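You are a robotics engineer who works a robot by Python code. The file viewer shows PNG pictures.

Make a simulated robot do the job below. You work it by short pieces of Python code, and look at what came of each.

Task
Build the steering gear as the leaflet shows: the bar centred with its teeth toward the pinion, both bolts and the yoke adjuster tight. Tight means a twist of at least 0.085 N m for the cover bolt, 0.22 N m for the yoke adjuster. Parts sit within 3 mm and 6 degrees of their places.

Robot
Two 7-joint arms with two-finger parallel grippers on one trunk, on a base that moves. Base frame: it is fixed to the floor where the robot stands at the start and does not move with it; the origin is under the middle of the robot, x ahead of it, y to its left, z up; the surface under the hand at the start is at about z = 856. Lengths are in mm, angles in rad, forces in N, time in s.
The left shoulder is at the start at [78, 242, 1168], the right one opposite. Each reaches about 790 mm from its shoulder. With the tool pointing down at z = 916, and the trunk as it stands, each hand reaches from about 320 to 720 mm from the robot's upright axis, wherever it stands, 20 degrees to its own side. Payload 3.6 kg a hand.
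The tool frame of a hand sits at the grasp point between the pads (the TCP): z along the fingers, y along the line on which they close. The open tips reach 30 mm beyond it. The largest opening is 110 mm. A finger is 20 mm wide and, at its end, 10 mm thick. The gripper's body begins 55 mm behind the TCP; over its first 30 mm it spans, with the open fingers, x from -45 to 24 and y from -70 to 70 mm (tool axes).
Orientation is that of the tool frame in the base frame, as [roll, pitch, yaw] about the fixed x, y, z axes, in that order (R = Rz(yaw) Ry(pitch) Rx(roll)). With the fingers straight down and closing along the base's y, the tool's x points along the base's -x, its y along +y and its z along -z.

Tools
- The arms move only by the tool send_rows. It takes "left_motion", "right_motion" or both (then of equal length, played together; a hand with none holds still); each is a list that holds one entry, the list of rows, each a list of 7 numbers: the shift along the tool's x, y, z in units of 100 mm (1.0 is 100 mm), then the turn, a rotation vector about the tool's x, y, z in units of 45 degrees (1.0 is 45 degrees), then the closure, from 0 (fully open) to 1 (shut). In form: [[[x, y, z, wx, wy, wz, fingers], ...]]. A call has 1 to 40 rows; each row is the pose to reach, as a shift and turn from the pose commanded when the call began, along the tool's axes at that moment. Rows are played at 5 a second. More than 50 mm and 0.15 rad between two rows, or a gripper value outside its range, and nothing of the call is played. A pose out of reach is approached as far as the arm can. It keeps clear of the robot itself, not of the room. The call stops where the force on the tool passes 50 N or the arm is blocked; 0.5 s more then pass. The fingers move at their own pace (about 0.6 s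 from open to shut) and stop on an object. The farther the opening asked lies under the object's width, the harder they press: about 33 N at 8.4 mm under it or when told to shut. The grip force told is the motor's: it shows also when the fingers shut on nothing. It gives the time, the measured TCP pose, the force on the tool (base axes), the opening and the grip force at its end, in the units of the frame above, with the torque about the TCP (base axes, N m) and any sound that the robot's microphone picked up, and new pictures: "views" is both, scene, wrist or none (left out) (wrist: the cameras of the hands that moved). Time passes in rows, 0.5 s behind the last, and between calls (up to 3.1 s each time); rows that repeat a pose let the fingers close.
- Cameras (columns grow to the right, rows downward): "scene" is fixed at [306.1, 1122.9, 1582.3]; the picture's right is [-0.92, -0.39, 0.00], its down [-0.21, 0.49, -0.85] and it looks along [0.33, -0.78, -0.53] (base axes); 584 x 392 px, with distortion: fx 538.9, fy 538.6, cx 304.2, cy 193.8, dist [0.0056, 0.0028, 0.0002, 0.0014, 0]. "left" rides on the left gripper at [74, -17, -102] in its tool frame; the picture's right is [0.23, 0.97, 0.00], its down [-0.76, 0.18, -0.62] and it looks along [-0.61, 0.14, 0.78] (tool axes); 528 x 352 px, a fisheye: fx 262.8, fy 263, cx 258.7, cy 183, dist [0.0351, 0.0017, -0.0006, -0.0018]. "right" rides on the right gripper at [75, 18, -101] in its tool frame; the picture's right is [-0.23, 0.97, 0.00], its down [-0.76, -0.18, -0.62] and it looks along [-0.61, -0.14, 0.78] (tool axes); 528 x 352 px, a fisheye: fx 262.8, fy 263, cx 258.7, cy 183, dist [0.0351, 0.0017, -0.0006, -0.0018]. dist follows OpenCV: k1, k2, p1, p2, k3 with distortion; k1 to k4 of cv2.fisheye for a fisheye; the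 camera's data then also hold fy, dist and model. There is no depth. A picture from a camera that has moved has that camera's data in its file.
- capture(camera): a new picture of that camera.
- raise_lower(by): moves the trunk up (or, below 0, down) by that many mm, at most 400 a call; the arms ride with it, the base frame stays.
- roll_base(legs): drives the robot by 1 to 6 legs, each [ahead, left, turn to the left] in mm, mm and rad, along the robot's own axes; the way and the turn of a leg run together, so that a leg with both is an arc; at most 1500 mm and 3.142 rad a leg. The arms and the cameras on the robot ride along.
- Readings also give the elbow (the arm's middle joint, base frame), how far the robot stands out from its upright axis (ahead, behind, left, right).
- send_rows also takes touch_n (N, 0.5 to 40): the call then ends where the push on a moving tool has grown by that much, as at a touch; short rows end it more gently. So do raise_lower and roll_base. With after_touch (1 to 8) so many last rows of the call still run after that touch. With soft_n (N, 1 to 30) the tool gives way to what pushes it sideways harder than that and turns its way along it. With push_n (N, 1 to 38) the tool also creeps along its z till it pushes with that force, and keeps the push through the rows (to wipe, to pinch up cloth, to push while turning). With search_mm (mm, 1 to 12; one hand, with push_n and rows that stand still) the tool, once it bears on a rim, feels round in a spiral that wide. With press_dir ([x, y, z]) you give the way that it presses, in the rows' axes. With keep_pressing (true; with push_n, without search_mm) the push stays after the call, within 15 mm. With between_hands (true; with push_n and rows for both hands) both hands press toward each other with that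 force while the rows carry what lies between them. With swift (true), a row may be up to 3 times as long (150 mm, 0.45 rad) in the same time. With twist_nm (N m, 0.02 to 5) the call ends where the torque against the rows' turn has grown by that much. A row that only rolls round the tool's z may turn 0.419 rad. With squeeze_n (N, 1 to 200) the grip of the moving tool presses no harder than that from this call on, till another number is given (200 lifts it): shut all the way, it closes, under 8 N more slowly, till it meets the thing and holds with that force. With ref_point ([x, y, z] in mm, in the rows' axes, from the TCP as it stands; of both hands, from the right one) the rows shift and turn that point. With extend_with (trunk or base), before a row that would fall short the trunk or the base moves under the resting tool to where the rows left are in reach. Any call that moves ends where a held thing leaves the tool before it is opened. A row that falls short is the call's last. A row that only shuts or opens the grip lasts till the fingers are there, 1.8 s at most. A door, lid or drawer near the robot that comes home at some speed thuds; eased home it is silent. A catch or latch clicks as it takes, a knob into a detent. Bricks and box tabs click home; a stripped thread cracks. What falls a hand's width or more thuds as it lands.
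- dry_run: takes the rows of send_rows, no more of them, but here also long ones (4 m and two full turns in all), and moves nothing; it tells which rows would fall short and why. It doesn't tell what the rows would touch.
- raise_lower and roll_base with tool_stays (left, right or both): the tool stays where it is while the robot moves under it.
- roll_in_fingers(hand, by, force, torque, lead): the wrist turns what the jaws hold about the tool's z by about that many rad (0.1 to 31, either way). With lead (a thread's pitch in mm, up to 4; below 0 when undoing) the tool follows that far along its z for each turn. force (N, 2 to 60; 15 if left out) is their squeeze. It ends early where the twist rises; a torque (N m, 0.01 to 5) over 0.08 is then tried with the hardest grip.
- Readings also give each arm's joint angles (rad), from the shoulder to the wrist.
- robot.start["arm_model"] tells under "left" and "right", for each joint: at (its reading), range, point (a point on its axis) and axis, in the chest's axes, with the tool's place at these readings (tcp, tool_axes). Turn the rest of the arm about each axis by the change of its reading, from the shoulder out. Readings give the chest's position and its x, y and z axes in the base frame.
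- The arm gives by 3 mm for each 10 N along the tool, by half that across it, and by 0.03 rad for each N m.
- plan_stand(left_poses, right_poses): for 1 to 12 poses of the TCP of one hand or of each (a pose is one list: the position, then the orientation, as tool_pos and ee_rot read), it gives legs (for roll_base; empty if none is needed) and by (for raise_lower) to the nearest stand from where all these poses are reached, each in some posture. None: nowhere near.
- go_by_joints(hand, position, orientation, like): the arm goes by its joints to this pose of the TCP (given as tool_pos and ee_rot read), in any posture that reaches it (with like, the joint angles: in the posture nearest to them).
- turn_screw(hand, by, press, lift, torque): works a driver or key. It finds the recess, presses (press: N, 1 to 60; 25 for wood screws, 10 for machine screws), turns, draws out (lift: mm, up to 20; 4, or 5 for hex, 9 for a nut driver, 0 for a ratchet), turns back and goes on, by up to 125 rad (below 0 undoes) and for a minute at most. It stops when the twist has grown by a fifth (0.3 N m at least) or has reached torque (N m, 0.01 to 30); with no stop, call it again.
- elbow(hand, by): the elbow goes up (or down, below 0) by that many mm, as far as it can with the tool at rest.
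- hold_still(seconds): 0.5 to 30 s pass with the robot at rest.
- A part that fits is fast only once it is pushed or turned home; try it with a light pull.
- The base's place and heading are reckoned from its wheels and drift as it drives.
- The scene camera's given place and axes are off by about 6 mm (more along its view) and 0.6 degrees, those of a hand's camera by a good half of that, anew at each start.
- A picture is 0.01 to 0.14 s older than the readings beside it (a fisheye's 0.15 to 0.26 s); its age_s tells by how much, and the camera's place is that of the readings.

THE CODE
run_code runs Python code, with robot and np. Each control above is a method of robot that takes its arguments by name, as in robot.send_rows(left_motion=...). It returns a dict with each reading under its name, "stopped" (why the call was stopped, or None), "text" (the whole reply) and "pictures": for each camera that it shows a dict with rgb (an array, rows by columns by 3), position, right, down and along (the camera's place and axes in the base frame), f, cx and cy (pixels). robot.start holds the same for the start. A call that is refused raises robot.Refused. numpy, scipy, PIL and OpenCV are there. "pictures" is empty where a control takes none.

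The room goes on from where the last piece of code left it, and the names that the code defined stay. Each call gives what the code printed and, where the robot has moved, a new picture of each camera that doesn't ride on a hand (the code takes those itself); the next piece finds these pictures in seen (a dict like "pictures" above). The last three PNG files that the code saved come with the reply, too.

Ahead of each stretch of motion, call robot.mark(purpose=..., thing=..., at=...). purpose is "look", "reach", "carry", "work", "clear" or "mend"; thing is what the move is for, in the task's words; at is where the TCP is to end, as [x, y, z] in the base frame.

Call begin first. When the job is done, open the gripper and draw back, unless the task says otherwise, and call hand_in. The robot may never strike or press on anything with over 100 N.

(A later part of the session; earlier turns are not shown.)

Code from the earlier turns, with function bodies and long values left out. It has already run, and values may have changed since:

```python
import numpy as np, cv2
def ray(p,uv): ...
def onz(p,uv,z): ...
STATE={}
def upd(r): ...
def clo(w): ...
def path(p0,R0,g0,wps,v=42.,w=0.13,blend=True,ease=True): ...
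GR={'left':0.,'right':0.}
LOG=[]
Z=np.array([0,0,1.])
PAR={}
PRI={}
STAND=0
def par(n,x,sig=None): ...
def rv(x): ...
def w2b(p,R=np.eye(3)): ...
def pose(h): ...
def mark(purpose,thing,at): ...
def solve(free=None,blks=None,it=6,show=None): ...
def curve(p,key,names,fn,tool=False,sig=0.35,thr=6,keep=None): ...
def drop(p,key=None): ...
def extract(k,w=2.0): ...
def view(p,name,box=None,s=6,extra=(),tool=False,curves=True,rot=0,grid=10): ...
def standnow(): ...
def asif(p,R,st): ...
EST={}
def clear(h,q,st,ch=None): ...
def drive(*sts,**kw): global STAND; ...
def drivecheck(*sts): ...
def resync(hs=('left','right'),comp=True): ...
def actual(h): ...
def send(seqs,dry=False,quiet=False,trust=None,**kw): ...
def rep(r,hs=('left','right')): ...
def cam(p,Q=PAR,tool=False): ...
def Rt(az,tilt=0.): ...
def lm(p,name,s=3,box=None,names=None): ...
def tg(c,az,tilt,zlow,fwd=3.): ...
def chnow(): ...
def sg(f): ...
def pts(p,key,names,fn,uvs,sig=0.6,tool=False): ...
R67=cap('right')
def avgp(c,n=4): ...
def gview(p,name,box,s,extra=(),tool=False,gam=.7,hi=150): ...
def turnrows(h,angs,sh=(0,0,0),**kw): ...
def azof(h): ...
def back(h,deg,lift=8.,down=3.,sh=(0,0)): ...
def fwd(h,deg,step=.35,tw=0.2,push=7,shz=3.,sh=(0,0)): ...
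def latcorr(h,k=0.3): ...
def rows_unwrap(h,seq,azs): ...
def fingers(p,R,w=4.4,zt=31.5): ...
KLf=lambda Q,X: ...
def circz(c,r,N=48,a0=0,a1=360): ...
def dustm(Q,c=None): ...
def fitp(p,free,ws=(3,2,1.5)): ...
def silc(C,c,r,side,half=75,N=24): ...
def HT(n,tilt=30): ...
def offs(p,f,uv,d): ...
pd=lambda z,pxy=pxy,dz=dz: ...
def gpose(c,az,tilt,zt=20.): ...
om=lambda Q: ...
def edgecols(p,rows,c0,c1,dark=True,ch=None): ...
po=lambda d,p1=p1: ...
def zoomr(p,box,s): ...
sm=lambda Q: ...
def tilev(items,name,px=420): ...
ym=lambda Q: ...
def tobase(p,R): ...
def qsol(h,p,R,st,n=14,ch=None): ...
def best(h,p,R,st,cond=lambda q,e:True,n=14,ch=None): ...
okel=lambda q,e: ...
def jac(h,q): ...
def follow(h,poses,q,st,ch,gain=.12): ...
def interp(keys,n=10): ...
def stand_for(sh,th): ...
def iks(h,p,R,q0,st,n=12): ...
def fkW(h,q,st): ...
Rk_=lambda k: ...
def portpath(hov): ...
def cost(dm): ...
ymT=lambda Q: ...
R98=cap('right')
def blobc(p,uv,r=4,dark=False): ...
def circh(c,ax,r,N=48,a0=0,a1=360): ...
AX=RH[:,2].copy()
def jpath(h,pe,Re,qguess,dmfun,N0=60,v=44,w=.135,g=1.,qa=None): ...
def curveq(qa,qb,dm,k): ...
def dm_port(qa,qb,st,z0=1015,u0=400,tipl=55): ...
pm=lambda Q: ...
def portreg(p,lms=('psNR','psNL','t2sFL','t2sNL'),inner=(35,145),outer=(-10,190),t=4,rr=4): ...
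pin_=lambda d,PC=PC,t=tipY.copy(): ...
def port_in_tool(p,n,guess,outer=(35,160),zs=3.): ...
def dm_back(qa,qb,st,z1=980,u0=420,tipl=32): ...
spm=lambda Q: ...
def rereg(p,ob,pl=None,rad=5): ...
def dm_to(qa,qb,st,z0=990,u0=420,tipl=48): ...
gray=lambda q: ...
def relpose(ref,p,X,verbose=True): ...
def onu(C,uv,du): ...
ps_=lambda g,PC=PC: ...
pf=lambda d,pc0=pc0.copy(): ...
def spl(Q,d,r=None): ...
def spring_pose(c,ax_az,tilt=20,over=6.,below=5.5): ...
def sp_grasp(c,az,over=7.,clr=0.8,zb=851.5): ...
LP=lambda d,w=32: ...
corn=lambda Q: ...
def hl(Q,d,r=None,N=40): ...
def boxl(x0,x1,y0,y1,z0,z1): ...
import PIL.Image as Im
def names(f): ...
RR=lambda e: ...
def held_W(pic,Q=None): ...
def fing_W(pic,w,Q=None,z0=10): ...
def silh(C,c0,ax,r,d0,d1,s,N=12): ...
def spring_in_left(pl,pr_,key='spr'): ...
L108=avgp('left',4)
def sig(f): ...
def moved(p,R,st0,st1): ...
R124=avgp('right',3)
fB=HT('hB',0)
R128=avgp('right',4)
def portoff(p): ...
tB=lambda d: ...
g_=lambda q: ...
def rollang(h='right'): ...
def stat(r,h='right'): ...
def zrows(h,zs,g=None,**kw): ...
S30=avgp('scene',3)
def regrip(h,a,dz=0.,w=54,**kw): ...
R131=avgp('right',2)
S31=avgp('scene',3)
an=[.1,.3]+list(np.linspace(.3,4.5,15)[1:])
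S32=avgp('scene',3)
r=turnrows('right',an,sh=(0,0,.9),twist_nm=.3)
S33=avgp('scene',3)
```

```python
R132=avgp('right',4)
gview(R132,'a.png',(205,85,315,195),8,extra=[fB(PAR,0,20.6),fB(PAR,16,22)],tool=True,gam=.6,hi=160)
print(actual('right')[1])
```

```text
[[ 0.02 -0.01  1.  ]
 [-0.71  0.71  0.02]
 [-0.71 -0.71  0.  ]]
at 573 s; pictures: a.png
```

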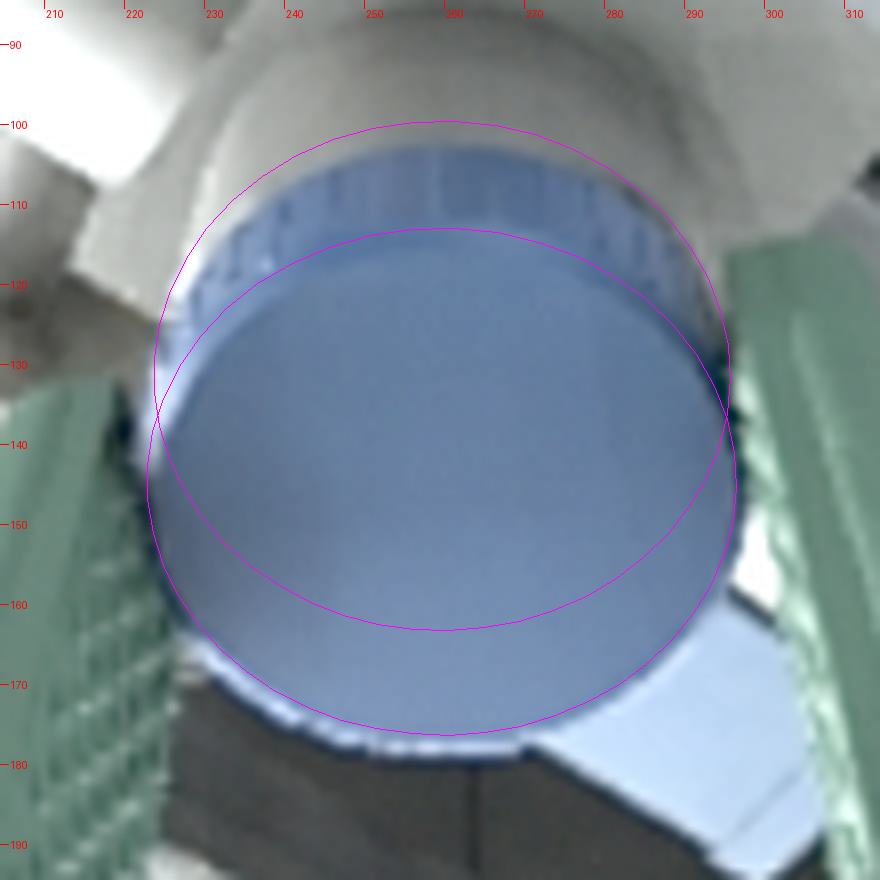

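```python
def regrip(h,a,sh=(0,0,0),w=54,**kw):
    go_=clo(w);n_=int(np.ceil(a/.41));u_=np.pi/4;s_=[x_/100 for x_ in sh]
    rows=[[0,0,0,0,0,0,go_],[*s_,0,0,-.1/u_,go_]]+[[*s_,0,0,-(.1+(a-.1)*k_/n_)/u_,go_] for k_ in range(1,n_+1)]+[[*s_,0,0,-a/u_,go_],[*s_,0,0,-a/u_,1.0]]
    r=robot.send_rows(**{h+'_motion':[rows]},**kw);upd(r);LOG.append({k:v for k,v in r.items() if k!='pictures'});resync((h,));GR[h]=1.0;rep(r,(h,));return r
r=regrip('right',4.3,(-1.6,0,0));stat(r)
an=[.1,.3]+list(np.linspace(.3,4.3,18)[1:])
r=turnrows('right',an,sh=(0,0,.4),twist_nm=.3);stat(r)
print([l for l in r['text'].split('\n') if 'twist' in l or 'torque' in l or 'stop' in l])
S34=avgp('scene',3)
Im.fromarray(np.hstack([cv2.resize(q['rgb'][225:280,315:385],None,fx=10,fy=10,interpolation=cv2.INTER_CUBIC) for q in (S33,S34)])).save('c.png')
```

```text
t 577.3 stopped: None
  right F [ 0.77 -3.45  0.6 ] T [-0.02  0.12 -0.02] w 43.5 gf 12.7 q [ 1.37  1.1  -1.87  1.94  0.16 -1.88 -2.41]
  tcp d -34.8 left -1.6 up 0.6 roll -111 axis [-0. 10. -1.] Tz -0.021 ["right joints allow a turn about the tool's z of: [6.283, -1.047]"]
 W [366.75 521.51 946.82] az -89 z [ 1.    0.02 -0.  ] meanF [0. 0. 0.]
t 581.6 stopped: None
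  right F [ 1.38 -3.65  0.7 ] T [-0.04  0.19 -0.14] w 43.1 gf 15.7 q [ 0.58  1.02 -0.88  1.94 -0.17 -1.6   1.41]
  tcp d -34.3 left -1.2 up 1.6 roll 135 axis [-0.  7. -1.] Tz -0.035 ["right joints allow a turn about the tool's z of: [3.316, -5.236]"]
['left_torque: [0.02, 0.02, -0.01]', 'right_torque: [0.03, 0.19, -0.14]']
at 582 s; pictures: scene, c.png
```

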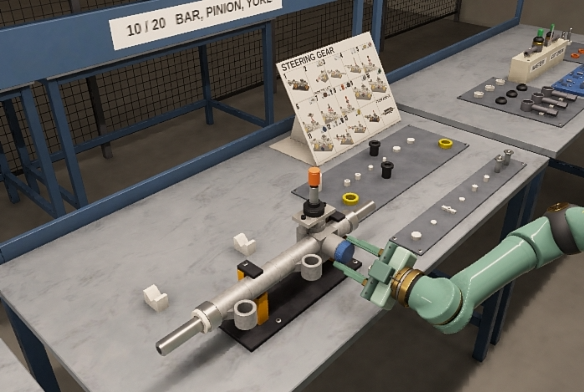

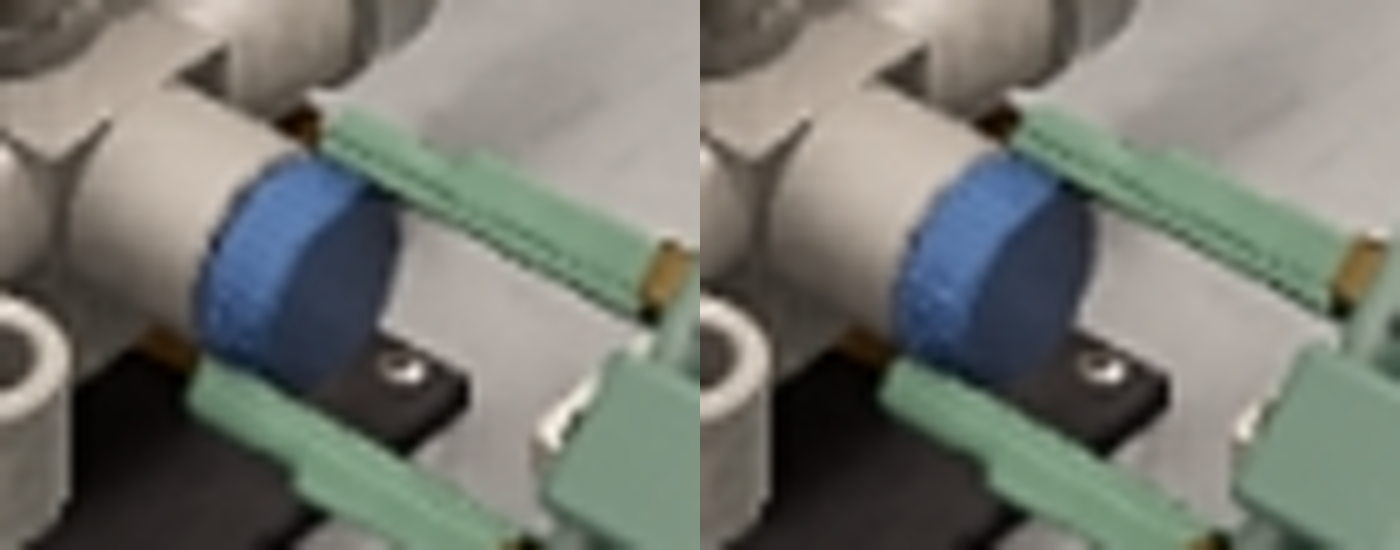

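```python
R_=actual('right')[1]
r=regrip('right',4.3,tuple(R_.T@np.array([0,-.7,0])));stat(r)
r=turnrows('right',an,sh=(0,0,.2),twist_nm=.3);stat(r)
print([l for l in r['text'].split('\n') if 'twist' in l or 'torque' in l or 'stop' in l])
S35=avgp('scene',3)
Im.fromarray(np.hstack([cv2.resize(q['rgb'][225:280,315:385],None,fx=10,fy=10,interpolation=cv2.INTER_CUBIC) for q in (S34,S35)])).save('c.png')
```

```text
t 585.7 stopped: None
  right F [ 0.47 -1.53  0.  ] T [-0.    0.01 -0.05] w 43.3 gf 12.7 q [ 1.35  1.11 -1.85  1.95  0.16 -1.88 -2.42]
  tcp d -33.9 left -2.5 up 1.0 roll -112 axis [-0.  5.  1.] Tz -0.003 ["right joints allow a turn about the tool's z of: [6.283, -1.047]"]
 W [367.25 520.31 945.82] az -89 z [1.   0.01 0.  ] meanF [0. 0. 0.]
t 589.3 stopped: stopped in row 16 (right hand): the torque grew by the amount asked; the commanded pose is now the measured one
  right F [ 1.41  1.92 -0.1 ] T [0.34 0.01 0.03] w 42.5 gf 14.9 q [ 0.77  1.08 -1.13  1.93 -0.08 -1.7   0.48]
  tcp d -33.8 left -2.4 up 0.6 roll 73 axis [ 0. -2.  4.] Tz 0.338 ["right joints allow a turn about the tool's z of: [4.363, -4.189]"]
['left_torque: [0.01, 0.0, 0.01]', 'right_torque: [0.32, -0.11, 0.03]', 'stopped in row 16 (right hand): the torque grew by the amount asked; the commanded pose is now the measured one']
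at 589 s; pictures: scene, c.png
```

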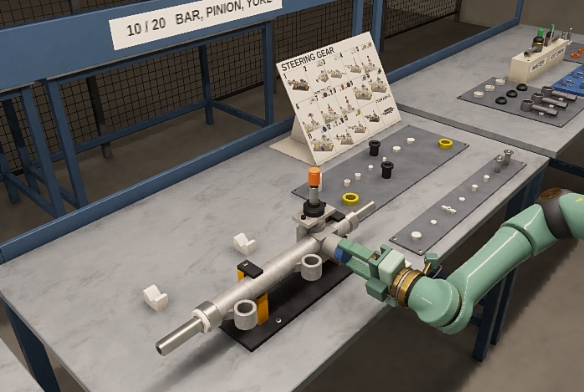

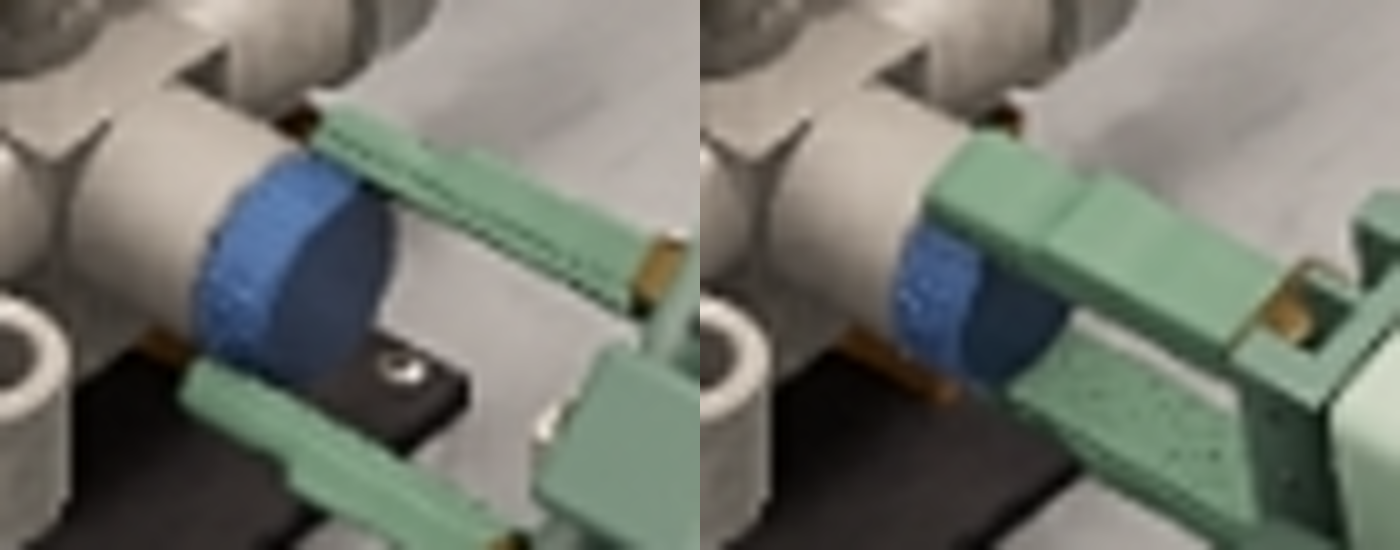

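```python
print(LOG[-1]['text'].split('\n')[-3:])
r=turnrows('right',[.02,.04,.06,.08,.08,.08]);stat(r)
print([l for l in r['text'].split('\n') if 'twist' in l or 'torque' in l or 'stop' in l])
```

```text
['chest position: [-41.7, 664.1, 1167.5]', 'chest axes: [[0.9656, 0.2, -0.1663], [-0.2028, 0.9792, 0.0], [0.1628, 0.0337, 0.9861]]', 'stopped in row 16 (right hand): the torque grew by the amount asked; the commanded pose is now the measured one']
 W [367.81 519.46 946.41] az -89 z [1.   0.01 0.  ] meanF [-0.95 -0.72  0.3 ]
t 590.7 stopped: None
  right F [-1.42 -1.61 -0.1 ] T [-0.31  0.02 -0.01] w 42.7 gf 16.2 q [ 0.76  1.08 -1.11  1.94 -0.09 -1.69  0.52]
  tcp d -33.3 left -3.2 up 1.2 roll 76 axis [ 0. -0.  1.] Tz -0.308 ["right joints allow a turn about the tool's z of: [4.363, -4.189]"]
['left_torque: [-0.01, 0.0, 0.0]', 'right_torque: [-0.28, 0.13, -0.01]']
at 591 s; pictures: scene
```

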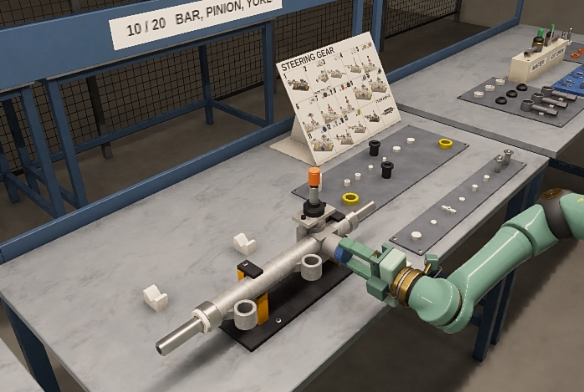

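```python
r=turnrows('right',[.03,.06,.06,.06]);stat(r)
print([l for l in r['text'].split('\n') if 'twist' in l or 'torque' in l or 'stop' in l])
```

```text
W [367.79 519.78 946.32] az -90 z [1.   0.01 0.  ] meanF [ 1.95 -1.58 -0.18]
t 591.6 stopped: None
  right F [ 1.37 -1.09  0.1 ] T [-0.4   0.04  0.02] w 42.7 gf 16.5 q [ 0.74  1.08 -1.09  1.94 -0.09 -1.69  0.57]
  tcp d -33.3 left -2.9 up 1.1 roll 80 axis [ 0. -5.  1.] Tz -0.400 ["right joints allow a turn about the tool's z of: [4.189, -4.363]"]
['left_torque: [0.01, -0.02, 0.01]', 'right_torque: [-0.36, 0.18, 0.02]']
at 592 s; pictures: scene
```

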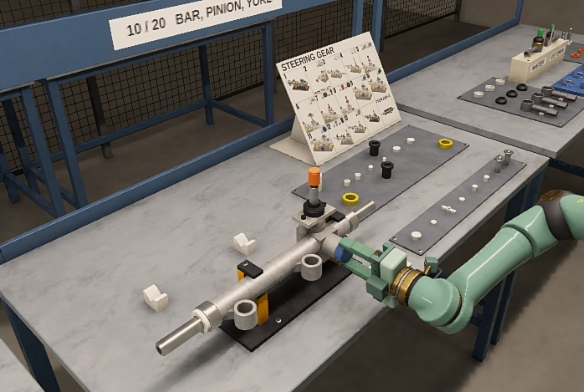

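```python
ch=chnow()
def evalst(st,verbose=False):
    st=np.array(st,float);th=np.radians(st[2]);sh=st[:2]+83*np.array([np.cos(th),np.sin(th)])+242*np.array([np.sin(th),-np.cos(th)])
    azto=lambda c,off=0:np.degrees(np.arctan2(c[1]-sh[1],c[0]-sh[0]))+off
    q0=iks('right',np.array([480,200,1000.]),Rt(0,10),[1.35,1.42,-1.22,1.74,2.11,-1.87,-1.3],st)[0]
    out={}
    T={'b1':([587,106],886,None),'b2':([686,27],886,None),'s1':([380,-130],890,None),'s2':([380,-190],890,None),'e1':([409,598],962,20),'e1h':([409,598],1010,20),'e2':([407,762],962,None),'e2h':([407,762],1010,None),'y2':([567,-161],857,None)}
    for k,(c,z,az) in T.items():
        p,R=tg(c,azto(c) if az is None else az,TILT,z)
        seq=[(s[0],s[1]) for s in path(np.array([480,200,1000.]),Rt(0,10),0,[(p,R,0)],40,.15,ease=False)]+[(p,R)]*4
        m,e,j,qs=follow('right',seq,q0,st,ch);q=qs[-1][0]
        out[k]=(round(float(qs[-1][2]),2),round(float(qs[-1][3]),3),clear('right',q,st,ch)[0])
        if verbose: print(k,out[k],q,qs[-1][1].round())
    return out
for TILT in (30,0):
  for st_ in ([-37,326,35],[-37,370,45],[-37,400,55],[-37,330,50]):
    o_=evalst(st_);print(TILT,st_,{k:(v[0],v[1],v[2][0]) for k,v in o_.items()})
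```

```text
30 [-37, 326, 35] {'b1': (0.34, 0.0, 93), 'b2': (0.83, 0.0, 93), 's1': (0.06, 0.0, 97), 's2': (0.05, 0.0, 97), 'e1': (0.67, 0.0, 48), 'e1h': (0.67, 0.0, 49), 'e2': (0.36, 0.0, 42), 'e2h': (0.35, 0.0, 61), 'y2': (0.53, 0.0, 64)}
30 [-37, 370, 45] {'b1': (0.34, 0.0, 93), 'b2': (0.6, 0.0, 93), 's1': (0.01, 0.0, 97), 's2': (0.05, 0.0, 97), 'e1': (0.33, 0.0, 48), 'e1h': (0.34, 0.0, 49), 'e2': (0.76, 0.0, 3), 'e2h': (0.75, 0.0, 18), 'y2': (0.3, 0.0, 64)}
30 [-37, 400, 55] {'b1': (0.14, 0.0, 93), 'b2': (0.33, 0.0, 93), 's1': (0.0, 0.003, 97), 's2': (0.08, 0.0, 97), 'e1': (0.06, 0.0, 48), 'e1h': (0.07, 0.0, 49), 'e2': (0.52, 0.0, -13), 'e2h': (0.52, 0.0, 5), 'y2': (0.14, 0.0, 64)}
30 [-37, 330, 50] {'b1': (0.28, 0.0, 93), 'b2': (0.51, 0.0, 93), 's1': (0.0, 0.003, 97), 's2': (0.02, 0.0, 97), 'e1': (0.39, 0.0, 48), 'e1h': (0.4, 0.0, 49), 'e2': (0.78, 0.0, 3), 'e2h': (0.76, 0.0, 18), 'y2': (0.2, 0.0, 64)}
0 [-37, 326, 35] {'b1': (0.77, 0.0, 102), 'b2': (0.79, 0.0, 102), 's1': (0.12, 0.0, 106), 's2': (0.13, 0.0, 106), 'e1': (0.65, 0.0, 11), 'e1h': (0.52, 0.0, 17), 'e2': (0.0, 0.349, 50), 'e2h': (0.0, 0.25, 90), 'y2': (0.6, 0.0, 73)}
0 [-37, 370, 45] {'b1': (0.6, 0.0, 102), 'b2': (0.62, 0.0, 102), 's1': (0.0, 0.036, 101), 's2': (0.0, 0.0, 106), 'e1': (0.6, 0.0, 11), 'e1h': (0.45, 0.0, 17), 'e2': (0.49, 0.0, 24), 'e2h': (0.49, 0.0, 45), 'y2': (0.54, 0.0, 73)}
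0 [-37, 400, 55] {'b1': (0.31, 0.0, 102), 'b2': (0.64, 0.0, 102), 's1': (0.0, 0.112, 92), 's2': (0.0, 0.101, 100), 'e1': (0.37, 0.0, 11), 'e1h': (0.36, 0.0, 17), 'e2': (0.65, 0.0, -9), 'e2h': (0.52, 0.0, 20), 'y2': (0.43, 0.062, 81)}
0 [-37, 330, 50] {'b1': (0.53, 0.0, 102), 'b2': (0.64, 0.0, 102), 's1': (0.0, 0.069, 95), 's2': (0.0, 0.056, 98), 'e1': (0.6, 0.0, 11), 'e1h': (0.46, 0.0, 17), 'e2': (0.49, 0.0, 33), 'e2h': (0.48, 0.0, 52), 'y2': (0.39, 0.0, 73)}
at 592 s; pictures: none, as the robot has not moved
```

```python
TILT=30;evalst([-37,340,35],True)
st_=np.array([-37,340,35.]);q0=iks('right',np.array([480,200,1000.]),Rt(0,10),[1.35,1.42,-1.22,1.74,2.11,-1.87,-1.3],st_)[0]
for t_ in (30,15):
  for az_ in (-90,-60,-30,0,30):
    p,R=tg([380,-190],az_,t_,890)
    seq=[(s[0],s[1]) for s in path(np.array([480,200,1000.]),Rt(0,10),0,[(p,R,0)],40,.15,ease=False)]+[(p,R)]*4
    m,e,j,qs=follow('right',seq,q0,st_,ch);print(t_,az_,round(m,2),round(qs[-1][2],2),qs[-1][0],qs[-1][1].round())
lm(R98,'a.png',2);lm(R67,'b.png',2)
```

```text
b1 (0.35, 0.0, (93, 'palm', 'bench')) [ 1.16  1.8  -1.38  2.16  1.24 -1.25 -1.34] [ 319.  -84. 1192.]
b2 (0.85, 0.0, (93, 'palm', 'bench')) [ 1.18  1.69 -1.34  1.66  1.41 -1.12 -1.71] [ 344.  -69. 1174.]
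s1 (0.05, 0.0, (97, 'palm', 'bench')) [ 1.18  2.51 -1.85  2.33  1.05 -1.   -1.01] [ 117.  -97. 1282.]
s2 (0.05, 0.0, (97, 'palm', 'bench')) [ 1.2   2.52 -1.87  2.14  1.15 -0.89 -1.18] [ 114.  -98. 1278.]
e1 (0.63, 0.0, (48, 'palm', 'pinion')) [ 1.67  0.3  -1.53  1.88  1.77 -2.17 -0.6 ] [ 454.  311. 1146.]
e1h (0.64, 0.0, (49, 'palm', 'pinion')) [ 1.81  0.3  -1.52  1.88  1.91 -2.18 -0.6 ] [ 454.  311. 1188.]
e2 (0.41, 0.0, (37, 'fore', 'pinion')) [ 1.49  0.01 -1.22  1.27  1.42 -1.66 -2.04] [ 401.  385. 1096.]
e2h (0.4, 0.0, (54, 'fore', 'pinion')) [ 1.58 -0.   -1.19  1.26  1.53 -1.74 -2.01] [ 404.  390. 1126.]
y2 (0.53, 0.0, (64, 'palm', 'bench')) [ 1.24  2.04 -1.73  1.69  1.33 -0.84 -1.57] [ 250. -109. 1215.]
30 -90 0.04 0.19 [ 1.13  2.37 -1.76  2.07  1.44 -1.23 -0.65] [ 163. -104. 1276.]
30 -60 0.0 0.04 [ 1.2   2.52 -1.87  2.14  1.15 -0.88 -1.2 ] [ 112.  -98. 1279.]
30 -30 0.0 0.0 [ 1.09  2.57 -1.97  2.07  1.1  -0.31 -1.94] [ 110.  -86. 1303.]
30 0 0.0 0.0 [ 1.9   2.57 -1.76  1.95  1.86 -1.18 -3.  ] [  80. -109. 1119.]
30 30 0.0 0.0 [ 2.8   2.57 -1.28  1.63  2.32 -2.85 -3.  ] [174. -42. 953.]
15 -90 0.09 0.14 [ 1.23  2.42 -1.76  1.9   1.8  -1.15 -1.1 ] [ 141. -107. 1265.]
15 -60 0.05 0.07 [ 1.3   2.5  -1.8   1.93  1.74 -1.02 -1.7 ] [ 112. -106. 1257.]
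15 -30 0.0 0.0 [ 1.41  2.56 -1.82  1.9   1.84 -0.99 -2.4 ] [  85. -105. 1236.]
15 0 0.0 0.0 [ 1.75  2.57 -1.76  1.81  1.95 -1.34 -2.98] [  77. -111. 1157.]
15 30 0.0 0.0 [ 2.62  2.57 -1.46  1.69  2.15 -2.67 -3.  ] [148. -61. 976.]
at 592 s; pictures: a.png, b.png
```

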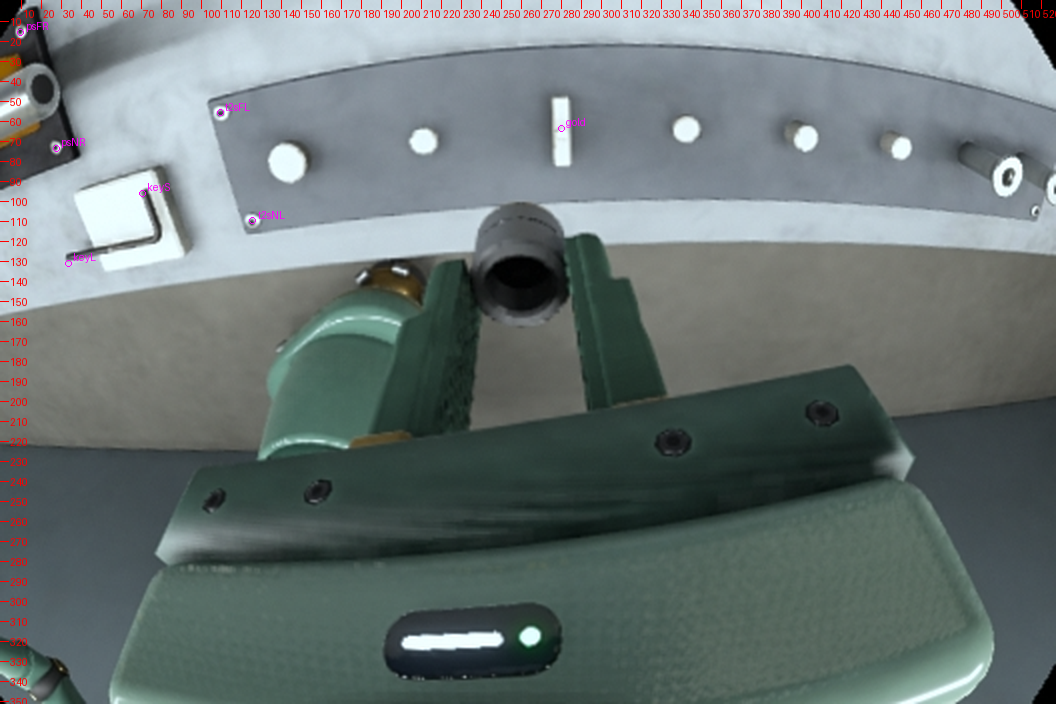

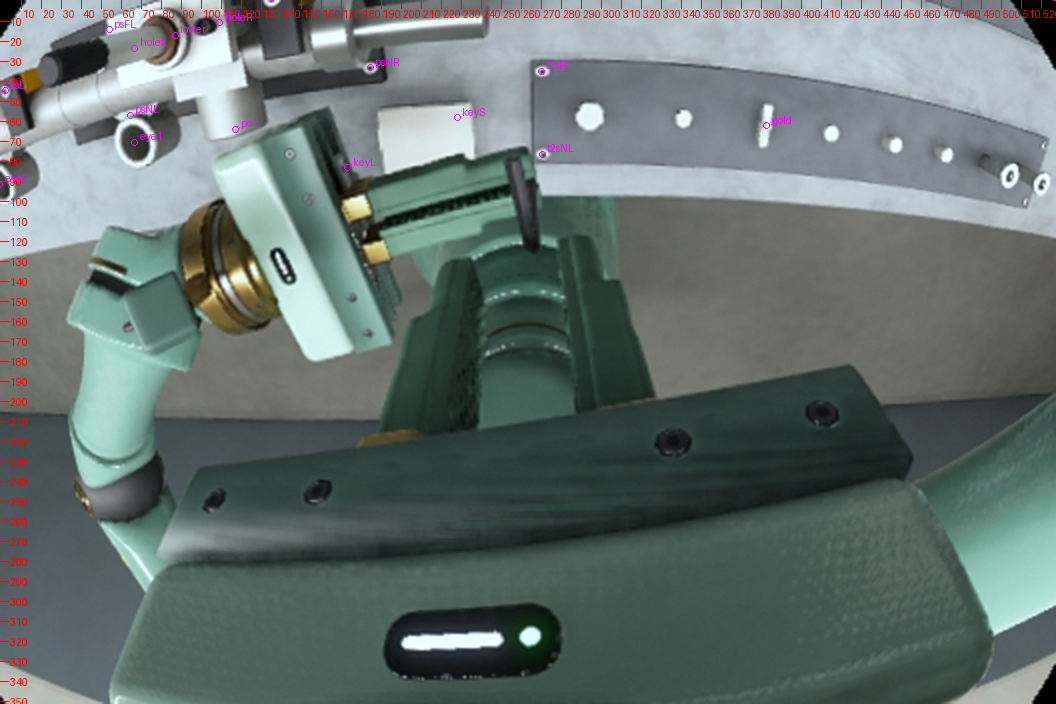

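```python
def tri2(obs):
    A_=np.zeros((3,3));b__=np.zeros(3)
    for p,uv in obs:
        C=cam(p,PAR,False);d_=np.ravel(ray(C,uv));M_=np.eye(3)-np.outer(d_,d_);A_+=M_;b__+=M_@C['position']
    return np.linalg.solve(A_,b__)
Im.fromarray(np.hstack([cv2.resize(q['rgb'][60:110,470:528],None,fx=10,fy=10,interpolation=cv2.INTER_CUBIC) for q in (R98,R67)])).save('a.png')
print(tri2([(R98,(503.5,87.5)),(R67,(504.5,87))]),onz(cam(R98,PAR,False),(503.5,87.5),900),onz(cam(R67,PAR,False),(504.5,87),900),onz(cam(R67,PAR,False),(520.3,91.5),900))
def evalst(st,T,verbose=False):
    st=np.array(st,float)
    q0=iks('right',np.array([480,200,1000.]),Rt(0,10),[1.35,1.42,-1.22,1.74,2.11,-1.87,-1.3],st)[0];out={}
    for k,(p,R) in T.items():
        seq=[(s[0],s[1]) for s in path(np.array([480,200,1000.]),Rt(0,10),0,[(p,R,0)],40,.15,ease=False)]+[(p,R)]*4
        m,e,j,qs=follow('right',seq,q0,st,ch);q=qs[-1][0]
        out[k]=(round(float(qs[-1][2]),2),round(float(qs[-1][3]),3),clear('right',q,st,ch)[0])
        if verbose: print(k,out[k],q,qs[-1][1].round())
    return out
TT={'s1':tg([380,-130],-85,30,890),'s2':tg([380,-190],-85,30,890),'e1':tg([409,598],15,30,962),'e2':tg([407,762],62,30,962),'e2h':tg([407,762],62,30,1015),'y2':tg([567,-161],-45,45,857)}
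for st_ in ([-37,345,30],[-37,360,30],[-37,370,27],[-37,345,33]):
    o_=evalst(st_,TT);print(st_,{k:(v[0],v[1],v[2][0]) for k,v in o_.items()})
```

```text
[397.11 -41.06 963.98] [ 379.99 -117.33  900.  ] [ 383.98 -118.92  900.  ] [ 383.87 -173.28  900.  ]
[-37, 345, 30] {'s1': (0.25, 0.0, 97), 's2': (0.27, 0.0, 97), 'e1': (0.58, 0.0, 54), 'e2': (0.28, 0.0, 45), 'e2h': (0.27, 0.0, 75), 'y2': (0.65, 0.0, 50)}
[-37, 360, 30] {'s1': (0.29, 0.0, 97), 's2': (0.27, 0.0, 97), 'e1': (0.62, 0.0, 54), 'e2': (0.33, 0.0, 45), 'e2h': (0.32, 0.0, 68), 'y2': (0.64, 0.0, 50)}
[-37, 370, 27] {'s1': (0.31, 0.0, 97), 's2': (0.33, 0.0, 97), 'e1': (0.58, 0.0, 54), 'e2': (0.29, 0.0, 45), 'e2h': (0.28, 0.0, 73), 'y2': (0.71, 0.0, 50)}
[-37, 345, 33] {'s1': (0.25, 0.0, 97), 's2': (0.21, 0.0, 97), 'e1': (0.65, 0.0, 54), 'e2': (0.36, 0.0, 45), 'e2h': (0.35, 0.0, 65), 'y2': (0.58, 0.0, 50)}
at 592 s; pictures: a.png
```

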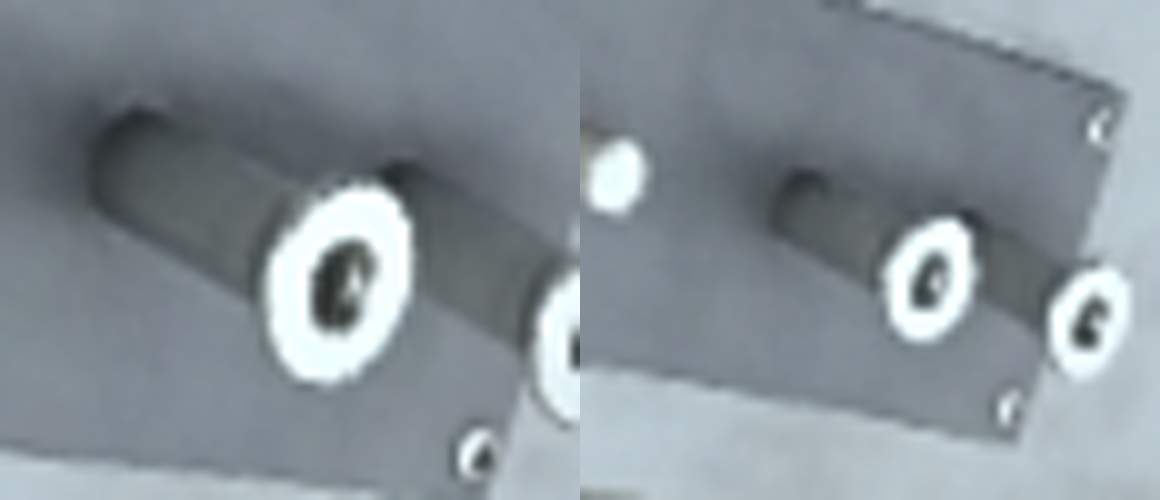

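```python
S1s=np.array([-37,360,30.])
gb1,Rb1=tg(PAR['b1'],-12,30,885.5)
hb1=gb1+Z*62-np.array([np.cos(np.radians(-12)),np.sin(np.radians(-12)),0])*0
pe,Re=asif(hb1,Rb1,S1s);print(hb1,pe)
pr,Rr=pose('right');st=standnow()
pb=pr-AX*26;Rbk=Rr@rv([0,0,-150.]) 
qa=iks('right',pb,Rbk,STATE['right_joint angles'],st)[0]
E0=EST['right'];EST['right']=w2b(pb,Rbk)
sq,qb,dm=jpath('right',pe,Re,[1.3,1.75,-1.4,2.1,1.45,-1.4,-1.3],lambda qa,qb,st:dm_back(qa,qb,st,z1=pe[2],u0=400),g=clo(48),qa=qa)
EST['right']=E0
pre=[(pr,Rr,clo(54)),(pr-AX*8,Rr,clo(54)),(pb,Rbk,clo(54))]
print(qa,qb,len(sq))
for s_ in sq: print(s_[0].round(),s_[1][:,2].round(2),s_[1][:,0].round(2),'cam',(s_[0]+s_[1]@[75,18,-101]).round(),'low',min((s_[0]+s_[1]@x_)[2] for x_ in ([0,70,-55],[0,-70,-55],[-45,0,-60],[95,18,-101])).round())
r=send({'right':pre+sq},dry=True)
```

```text
[577.61 108.12 978.21] [304.87 353.95 978.21]
[ 0.68  1.08 -1.06  2.02 -0.08 -1.77  0.44] [ 1.28  1.73 -1.24  2.14  1.49 -1.48 -1.44] 15
[342. 522. 950.] [ 1.    0.02 -0.04] [ 0.03 -0.93  0.36] cam [243. 444. 964.] low 887.0
[342. 527. 958.] [ 0.99  0.04 -0.1 ] [ 0.08 -0.89  0.45] cam [246. 448. 986.] low 901.0
[341. 528. 966.] [ 0.99  0.05 -0.16] [ 0.13 -0.84  0.53] cam [ 249.  450. 1006.] low 916.0
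[339. 527. 972.] [ 0.97  0.06 -0.22] [ 0.18 -0.78  0.6 ] cam [ 253.  451. 1025.] low 930.0
[338. 523. 978.] [ 0.96  0.07 -0.27] [ 0.24 -0.71  0.67] cam [ 256.  450. 1043.] low 944.0
[336. 517. 982.] [ 0.94  0.07 -0.32] [ 0.29 -0.63  0.72] cam [ 260.  448. 1058.] low 957.0
[335. 507. 985.] [ 0.92  0.06 -0.38] [ 0.35 -0.54  0.76] cam [ 265.  445. 1071.] low 970.0
[333. 495. 987.] [ 0.9   0.05 -0.44] [ 0.41 -0.46  0.79] cam [ 270.  440. 1083.] low 978.0
[331. 481. 988.] [ 0.87  0.03 -0.5 ] [ 0.47 -0.37  0.8 ] cam [ 275.  434. 1092.] low 982.0
[328. 463. 987.] [ 0.83 -0.   -0.56] [ 0.54 -0.29  0.79] cam [ 281.  424. 1099.] low 985.0
[324. 443. 986.] [ 0.78 -0.03 -0.63] [ 0.61 -0.21  0.77] cam [ 288.  412. 1104.] low 989.0
[320. 419. 983.] [ 0.72 -0.06 -0.7 ] [ 0.68 -0.16  0.71] cam [ 296.  396. 1106.] low 993.0
[314. 394. 980.] [ 0.64 -0.08 -0.77] [ 0.76 -0.12  0.64] cam [ 304.  375. 1106.] low 998.0
[308. 367. 978.] [ 0.54 -0.08 -0.84] [ 0.83 -0.11  0.55] cam [ 313.  349. 1104.] low 1004.0
[305. 354. 978.] [ 0.5  -0.07 -0.87] [ 0.86 -0.12  0.5 ] cam [ 317.  334. 1103.] low 1008.0
every row is in reach
at 592 s; pictures: scene
```

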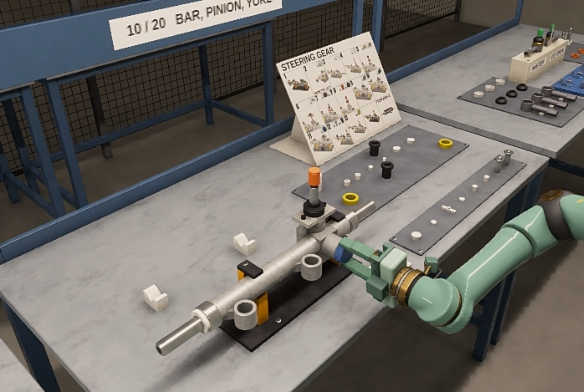

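```python
mark('clear','yoke adjuster',pe)
r=send({'right':pre+sq},squeeze_n=200)
S36=avgp('scene',3)
Im.fromarray(cv2.resize(S36['rgb'][160:290,270:400],None,fx=7,fy=7,interpolation=cv2.INTER_CUBIC)).save('c.png')
drivecheck(S1s)
```

```text
[right] read [304.95 354.24 978.35] est [304.89 354.04 978.25] miss [0.09 0.29 0.14] [ 0.52 -0.04  0.53] F [0.36 0.46 0.  ]
t 596.7 stopped: None
  right F [0.36 0.46 0.  ] T [-0.02 -0.02 -0.01] w 47.7 gf 0.0 q [ 1.12  1.75 -1.12  2.15  1.47 -1.42 -1.44]
[-326.  563.   34.] (411, 'palm', 'bench') (147, 'palm', 'port')
[-289.  538.   33.] (373, 'palm', 'bench') (130, 'palm', 'bar')
[-253.  513.   33.] (335, 'palm', 'bench') (103, 'palm', 'bar')
[-217.  487.   32.] (298, 'palm', 'bench') (83, 'palm', 'bar')
[-181.  462.   32.] (262, 'palm', 'bench') (79, 'palm', 'bar')
[-145.  436.   31.] (226, 'palm', 'bench') (92, 'palm', 'bar')
[-109.  411.   31.] (193, 'palm', 'bench') (118, 'palm', 'bar')
[-73. 385.  30.] (161, 'palm', 'bench') (151, 'palm', 'bar')
[-37. 360.  30.] (133, 'palm', 'bench') (156, 'palm', 'bench')
at 597 s; pictures: scene, c.png
```

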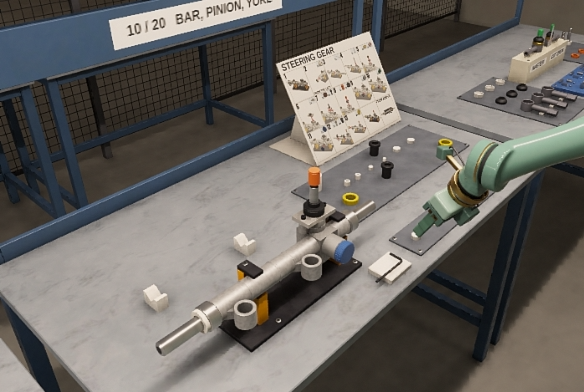

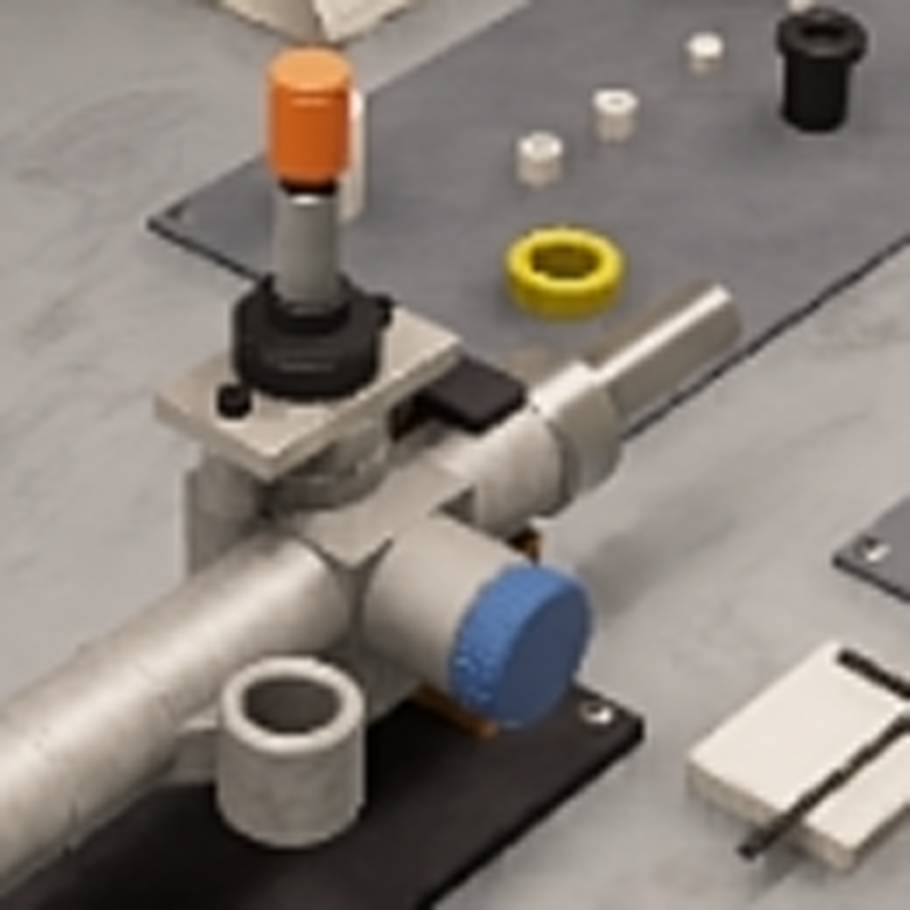

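```python
mark('reach','mounting bush',hb1)
r=drive(S1s)
R133=avgp('right',3)
lm(R133,'a.png',2)
print(pose('right')[0],pose('left')[0],STAND)
```

```text
t 599.0 stopped: None
  left F [ 0.42  0.59 -0.4 ] T [0.03 0.04 0.  ] w 31.4 gf 0.1 q [ 0.6   1.3  -1.11  2.31  1.98  1.07  1.64]
  right F [-0.23  0.34  0.5 ] T [ 0.05 -0.01  0.  ] w 47.7 gf 0.1 q [ 1.12  1.75 -1.12  2.15  1.47 -1.42 -1.44]
stand [-42.52 363.3   30.12]
[571.14 110.71 978.48] [231.44 848.8  976.22] 9
at 599 s; pictures: scene, a.png
```

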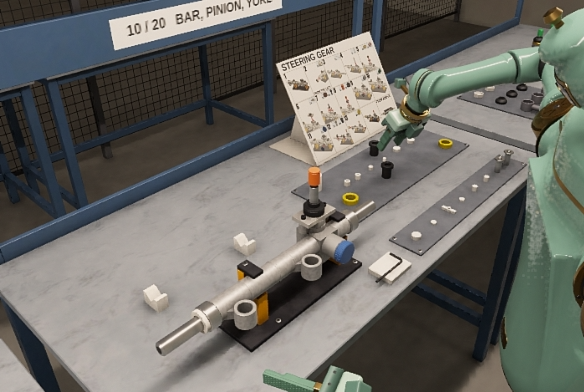

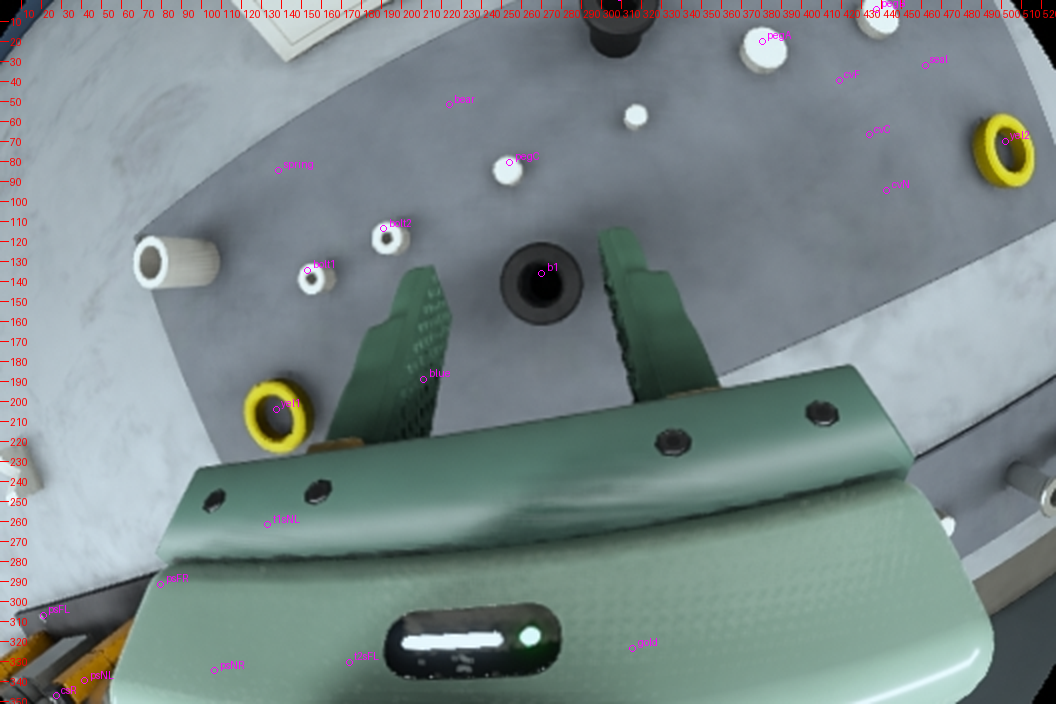

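```python
d_='d%d'%STAND;e_='e%d'%R133['id']
pts(R133,'reg',[],lambda Q:[Q[n_] for n_ in ['pegA','pegC','pegD','hold2','yel1','yel2']],[(382.3,23),(253,84.6),(317.6,57),(192.7,119),(136.5,208),(503.5,74.5)],.7)
solve([d_,e_]);print(PAR[d_],PAR[e_],standnow(),pose('right')[0])
par('bu1',PAR['b1'][:3].copy(),[2,2,1.5]);par('buD',[16.5,9.0,7.,12.7],[.8,.8,2,.5])
for p in (R133,R124):
    curve(p,'bo',['bu1','buD'],lambda Q,C:circz(Q['bu1']-Z*1.0,Q['buD'][0]) if True else 0)
b1_=PAR['bu1'];exb=lambda c:[circz(c,9),circz(c-Z*1,16.5),circz(c-Z*7,16.5),circz(c-Z*36.5,12.7)]
gview(R133,'a.png',(240,112,300,172),14,extra=exb(b1_),gam=.6,hi=130)
gview(R124,'b.png',(298,2,375,77),12,extra=exb(b1_),gam=.6,hi=130)
gview(L108,'c.png',(445,135,485,190),16,extra=[],gam=.6,hi=130)
```

```text
[ 8.65 10.32  0.91  1.91  0.09 32.31] [ 0.01 -0.01 -0.69  0.53  0.66  0.02] [-40.05 358.93  30.34] [574.74 108.38 977.71]
at 599 s; pictures: a.png, b.png, c.png
```

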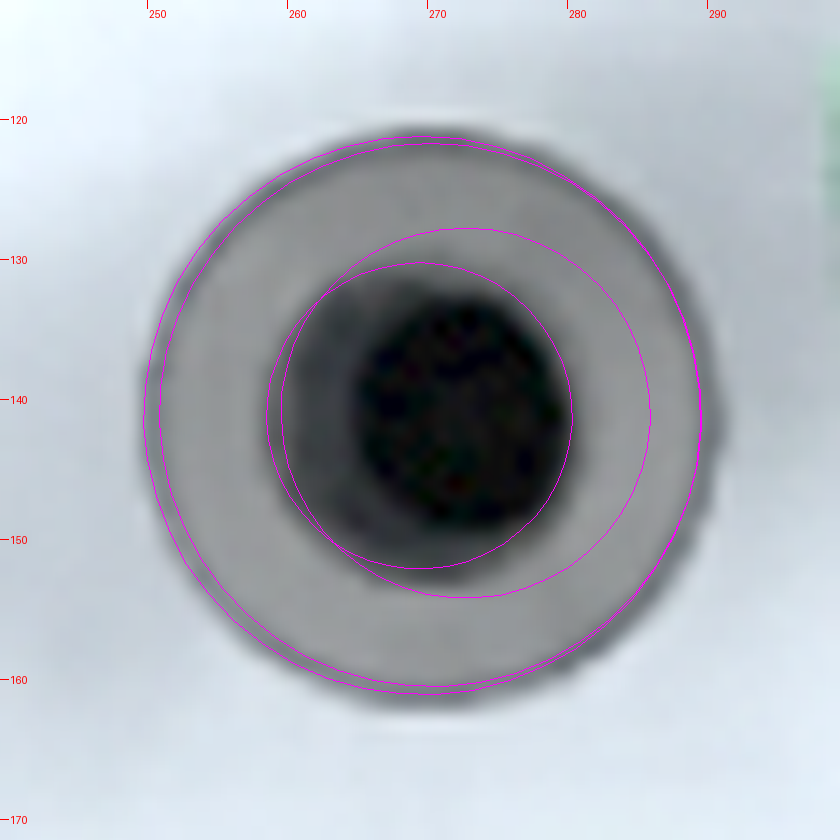

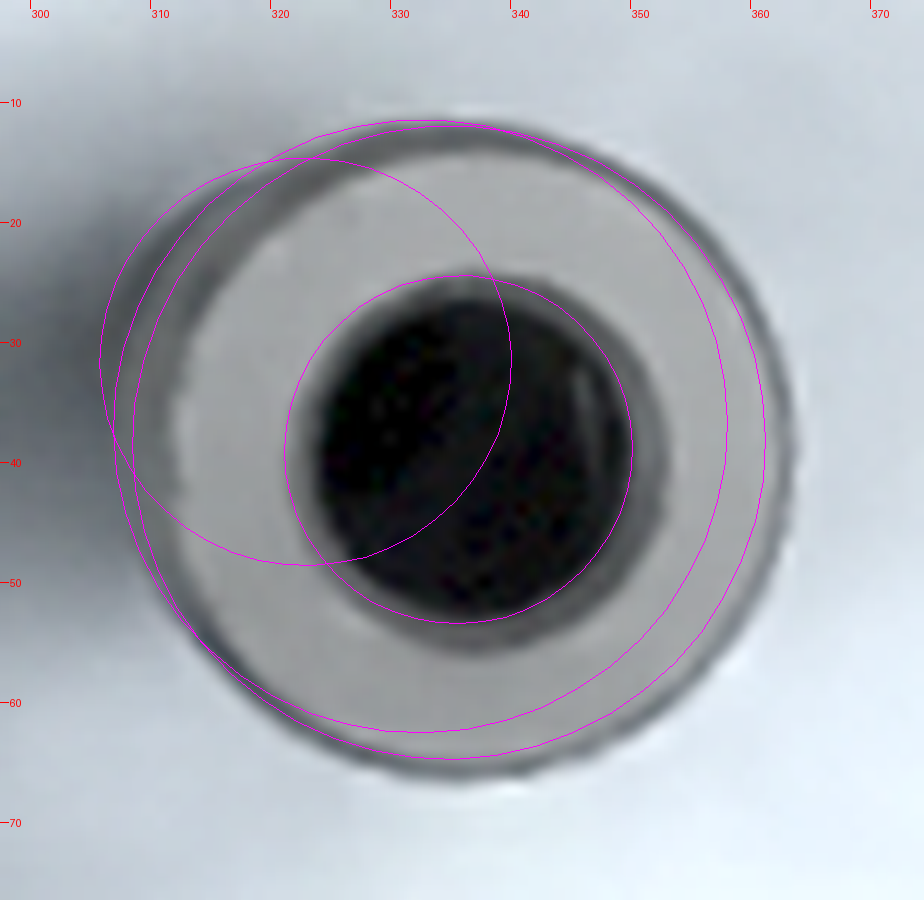

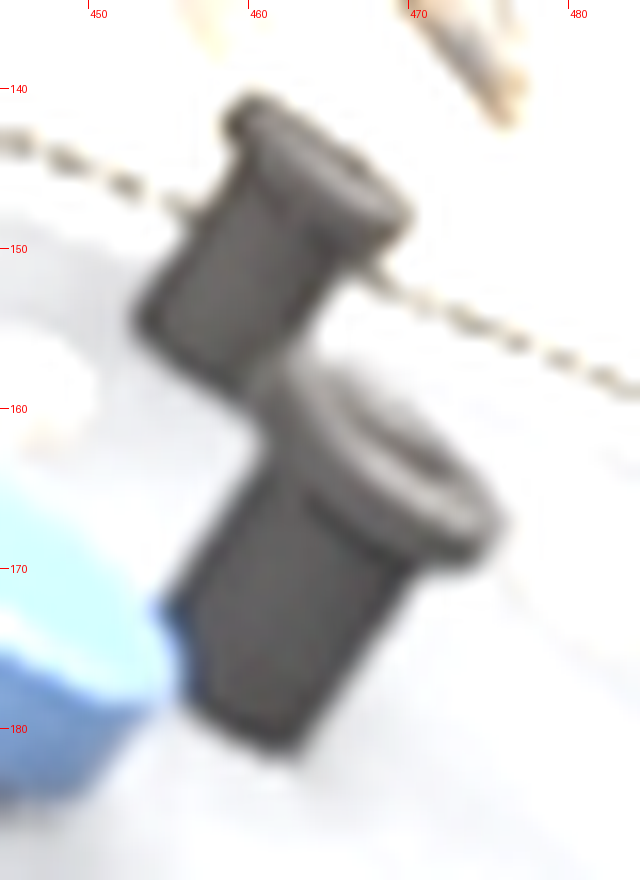

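```python
drop(R124,'bo');drop(R133,'bo');PAR['buD'][:]=[17,9.3,7,12.5];PRI['buD'][0][:]=PAR['buD']
for p,(a0,a1) in ((R133,(0,360)),(R124,(130,330))):
    curve(p,'bo',['bu1','buD'],lambda Q,C,a0=a0,a1=a1:circz(Q['bu1']-Z*1.3,Q['buD'][0],40,a0,a1))
    curve(p,'bi',['bu1','buD'],lambda Q,C:circz(Q['bu1'],Q['buD'][1],30))
for w_ in (2.5,1.5,1.2):
    for p in (R133,R124):
        for k in ('bo','bi'): extract((p['id'],k),w_)
    solve(['bu1','buD'])
print(PAR['bu1'],PAR['buD'])
view(R124,'b.png',(298,2,375,77),12)
view(R133,'a.png',(240,112,300,172),14)
c_=PAR['bu1'];ex_=[circz(c_-Z*1.3,17),circz(c_-Z*7,17),circz([c_[0],c_[1],854.5],12.5)]
view(R128,'c.png',(488,55,520,97),20,extra=ex_,curves=False)
```

```text
[586.22 105.76 893.13] [17.08  9.69  7.   12.5 ]
at 599 s; pictures: b.png, a.png, c.png
```

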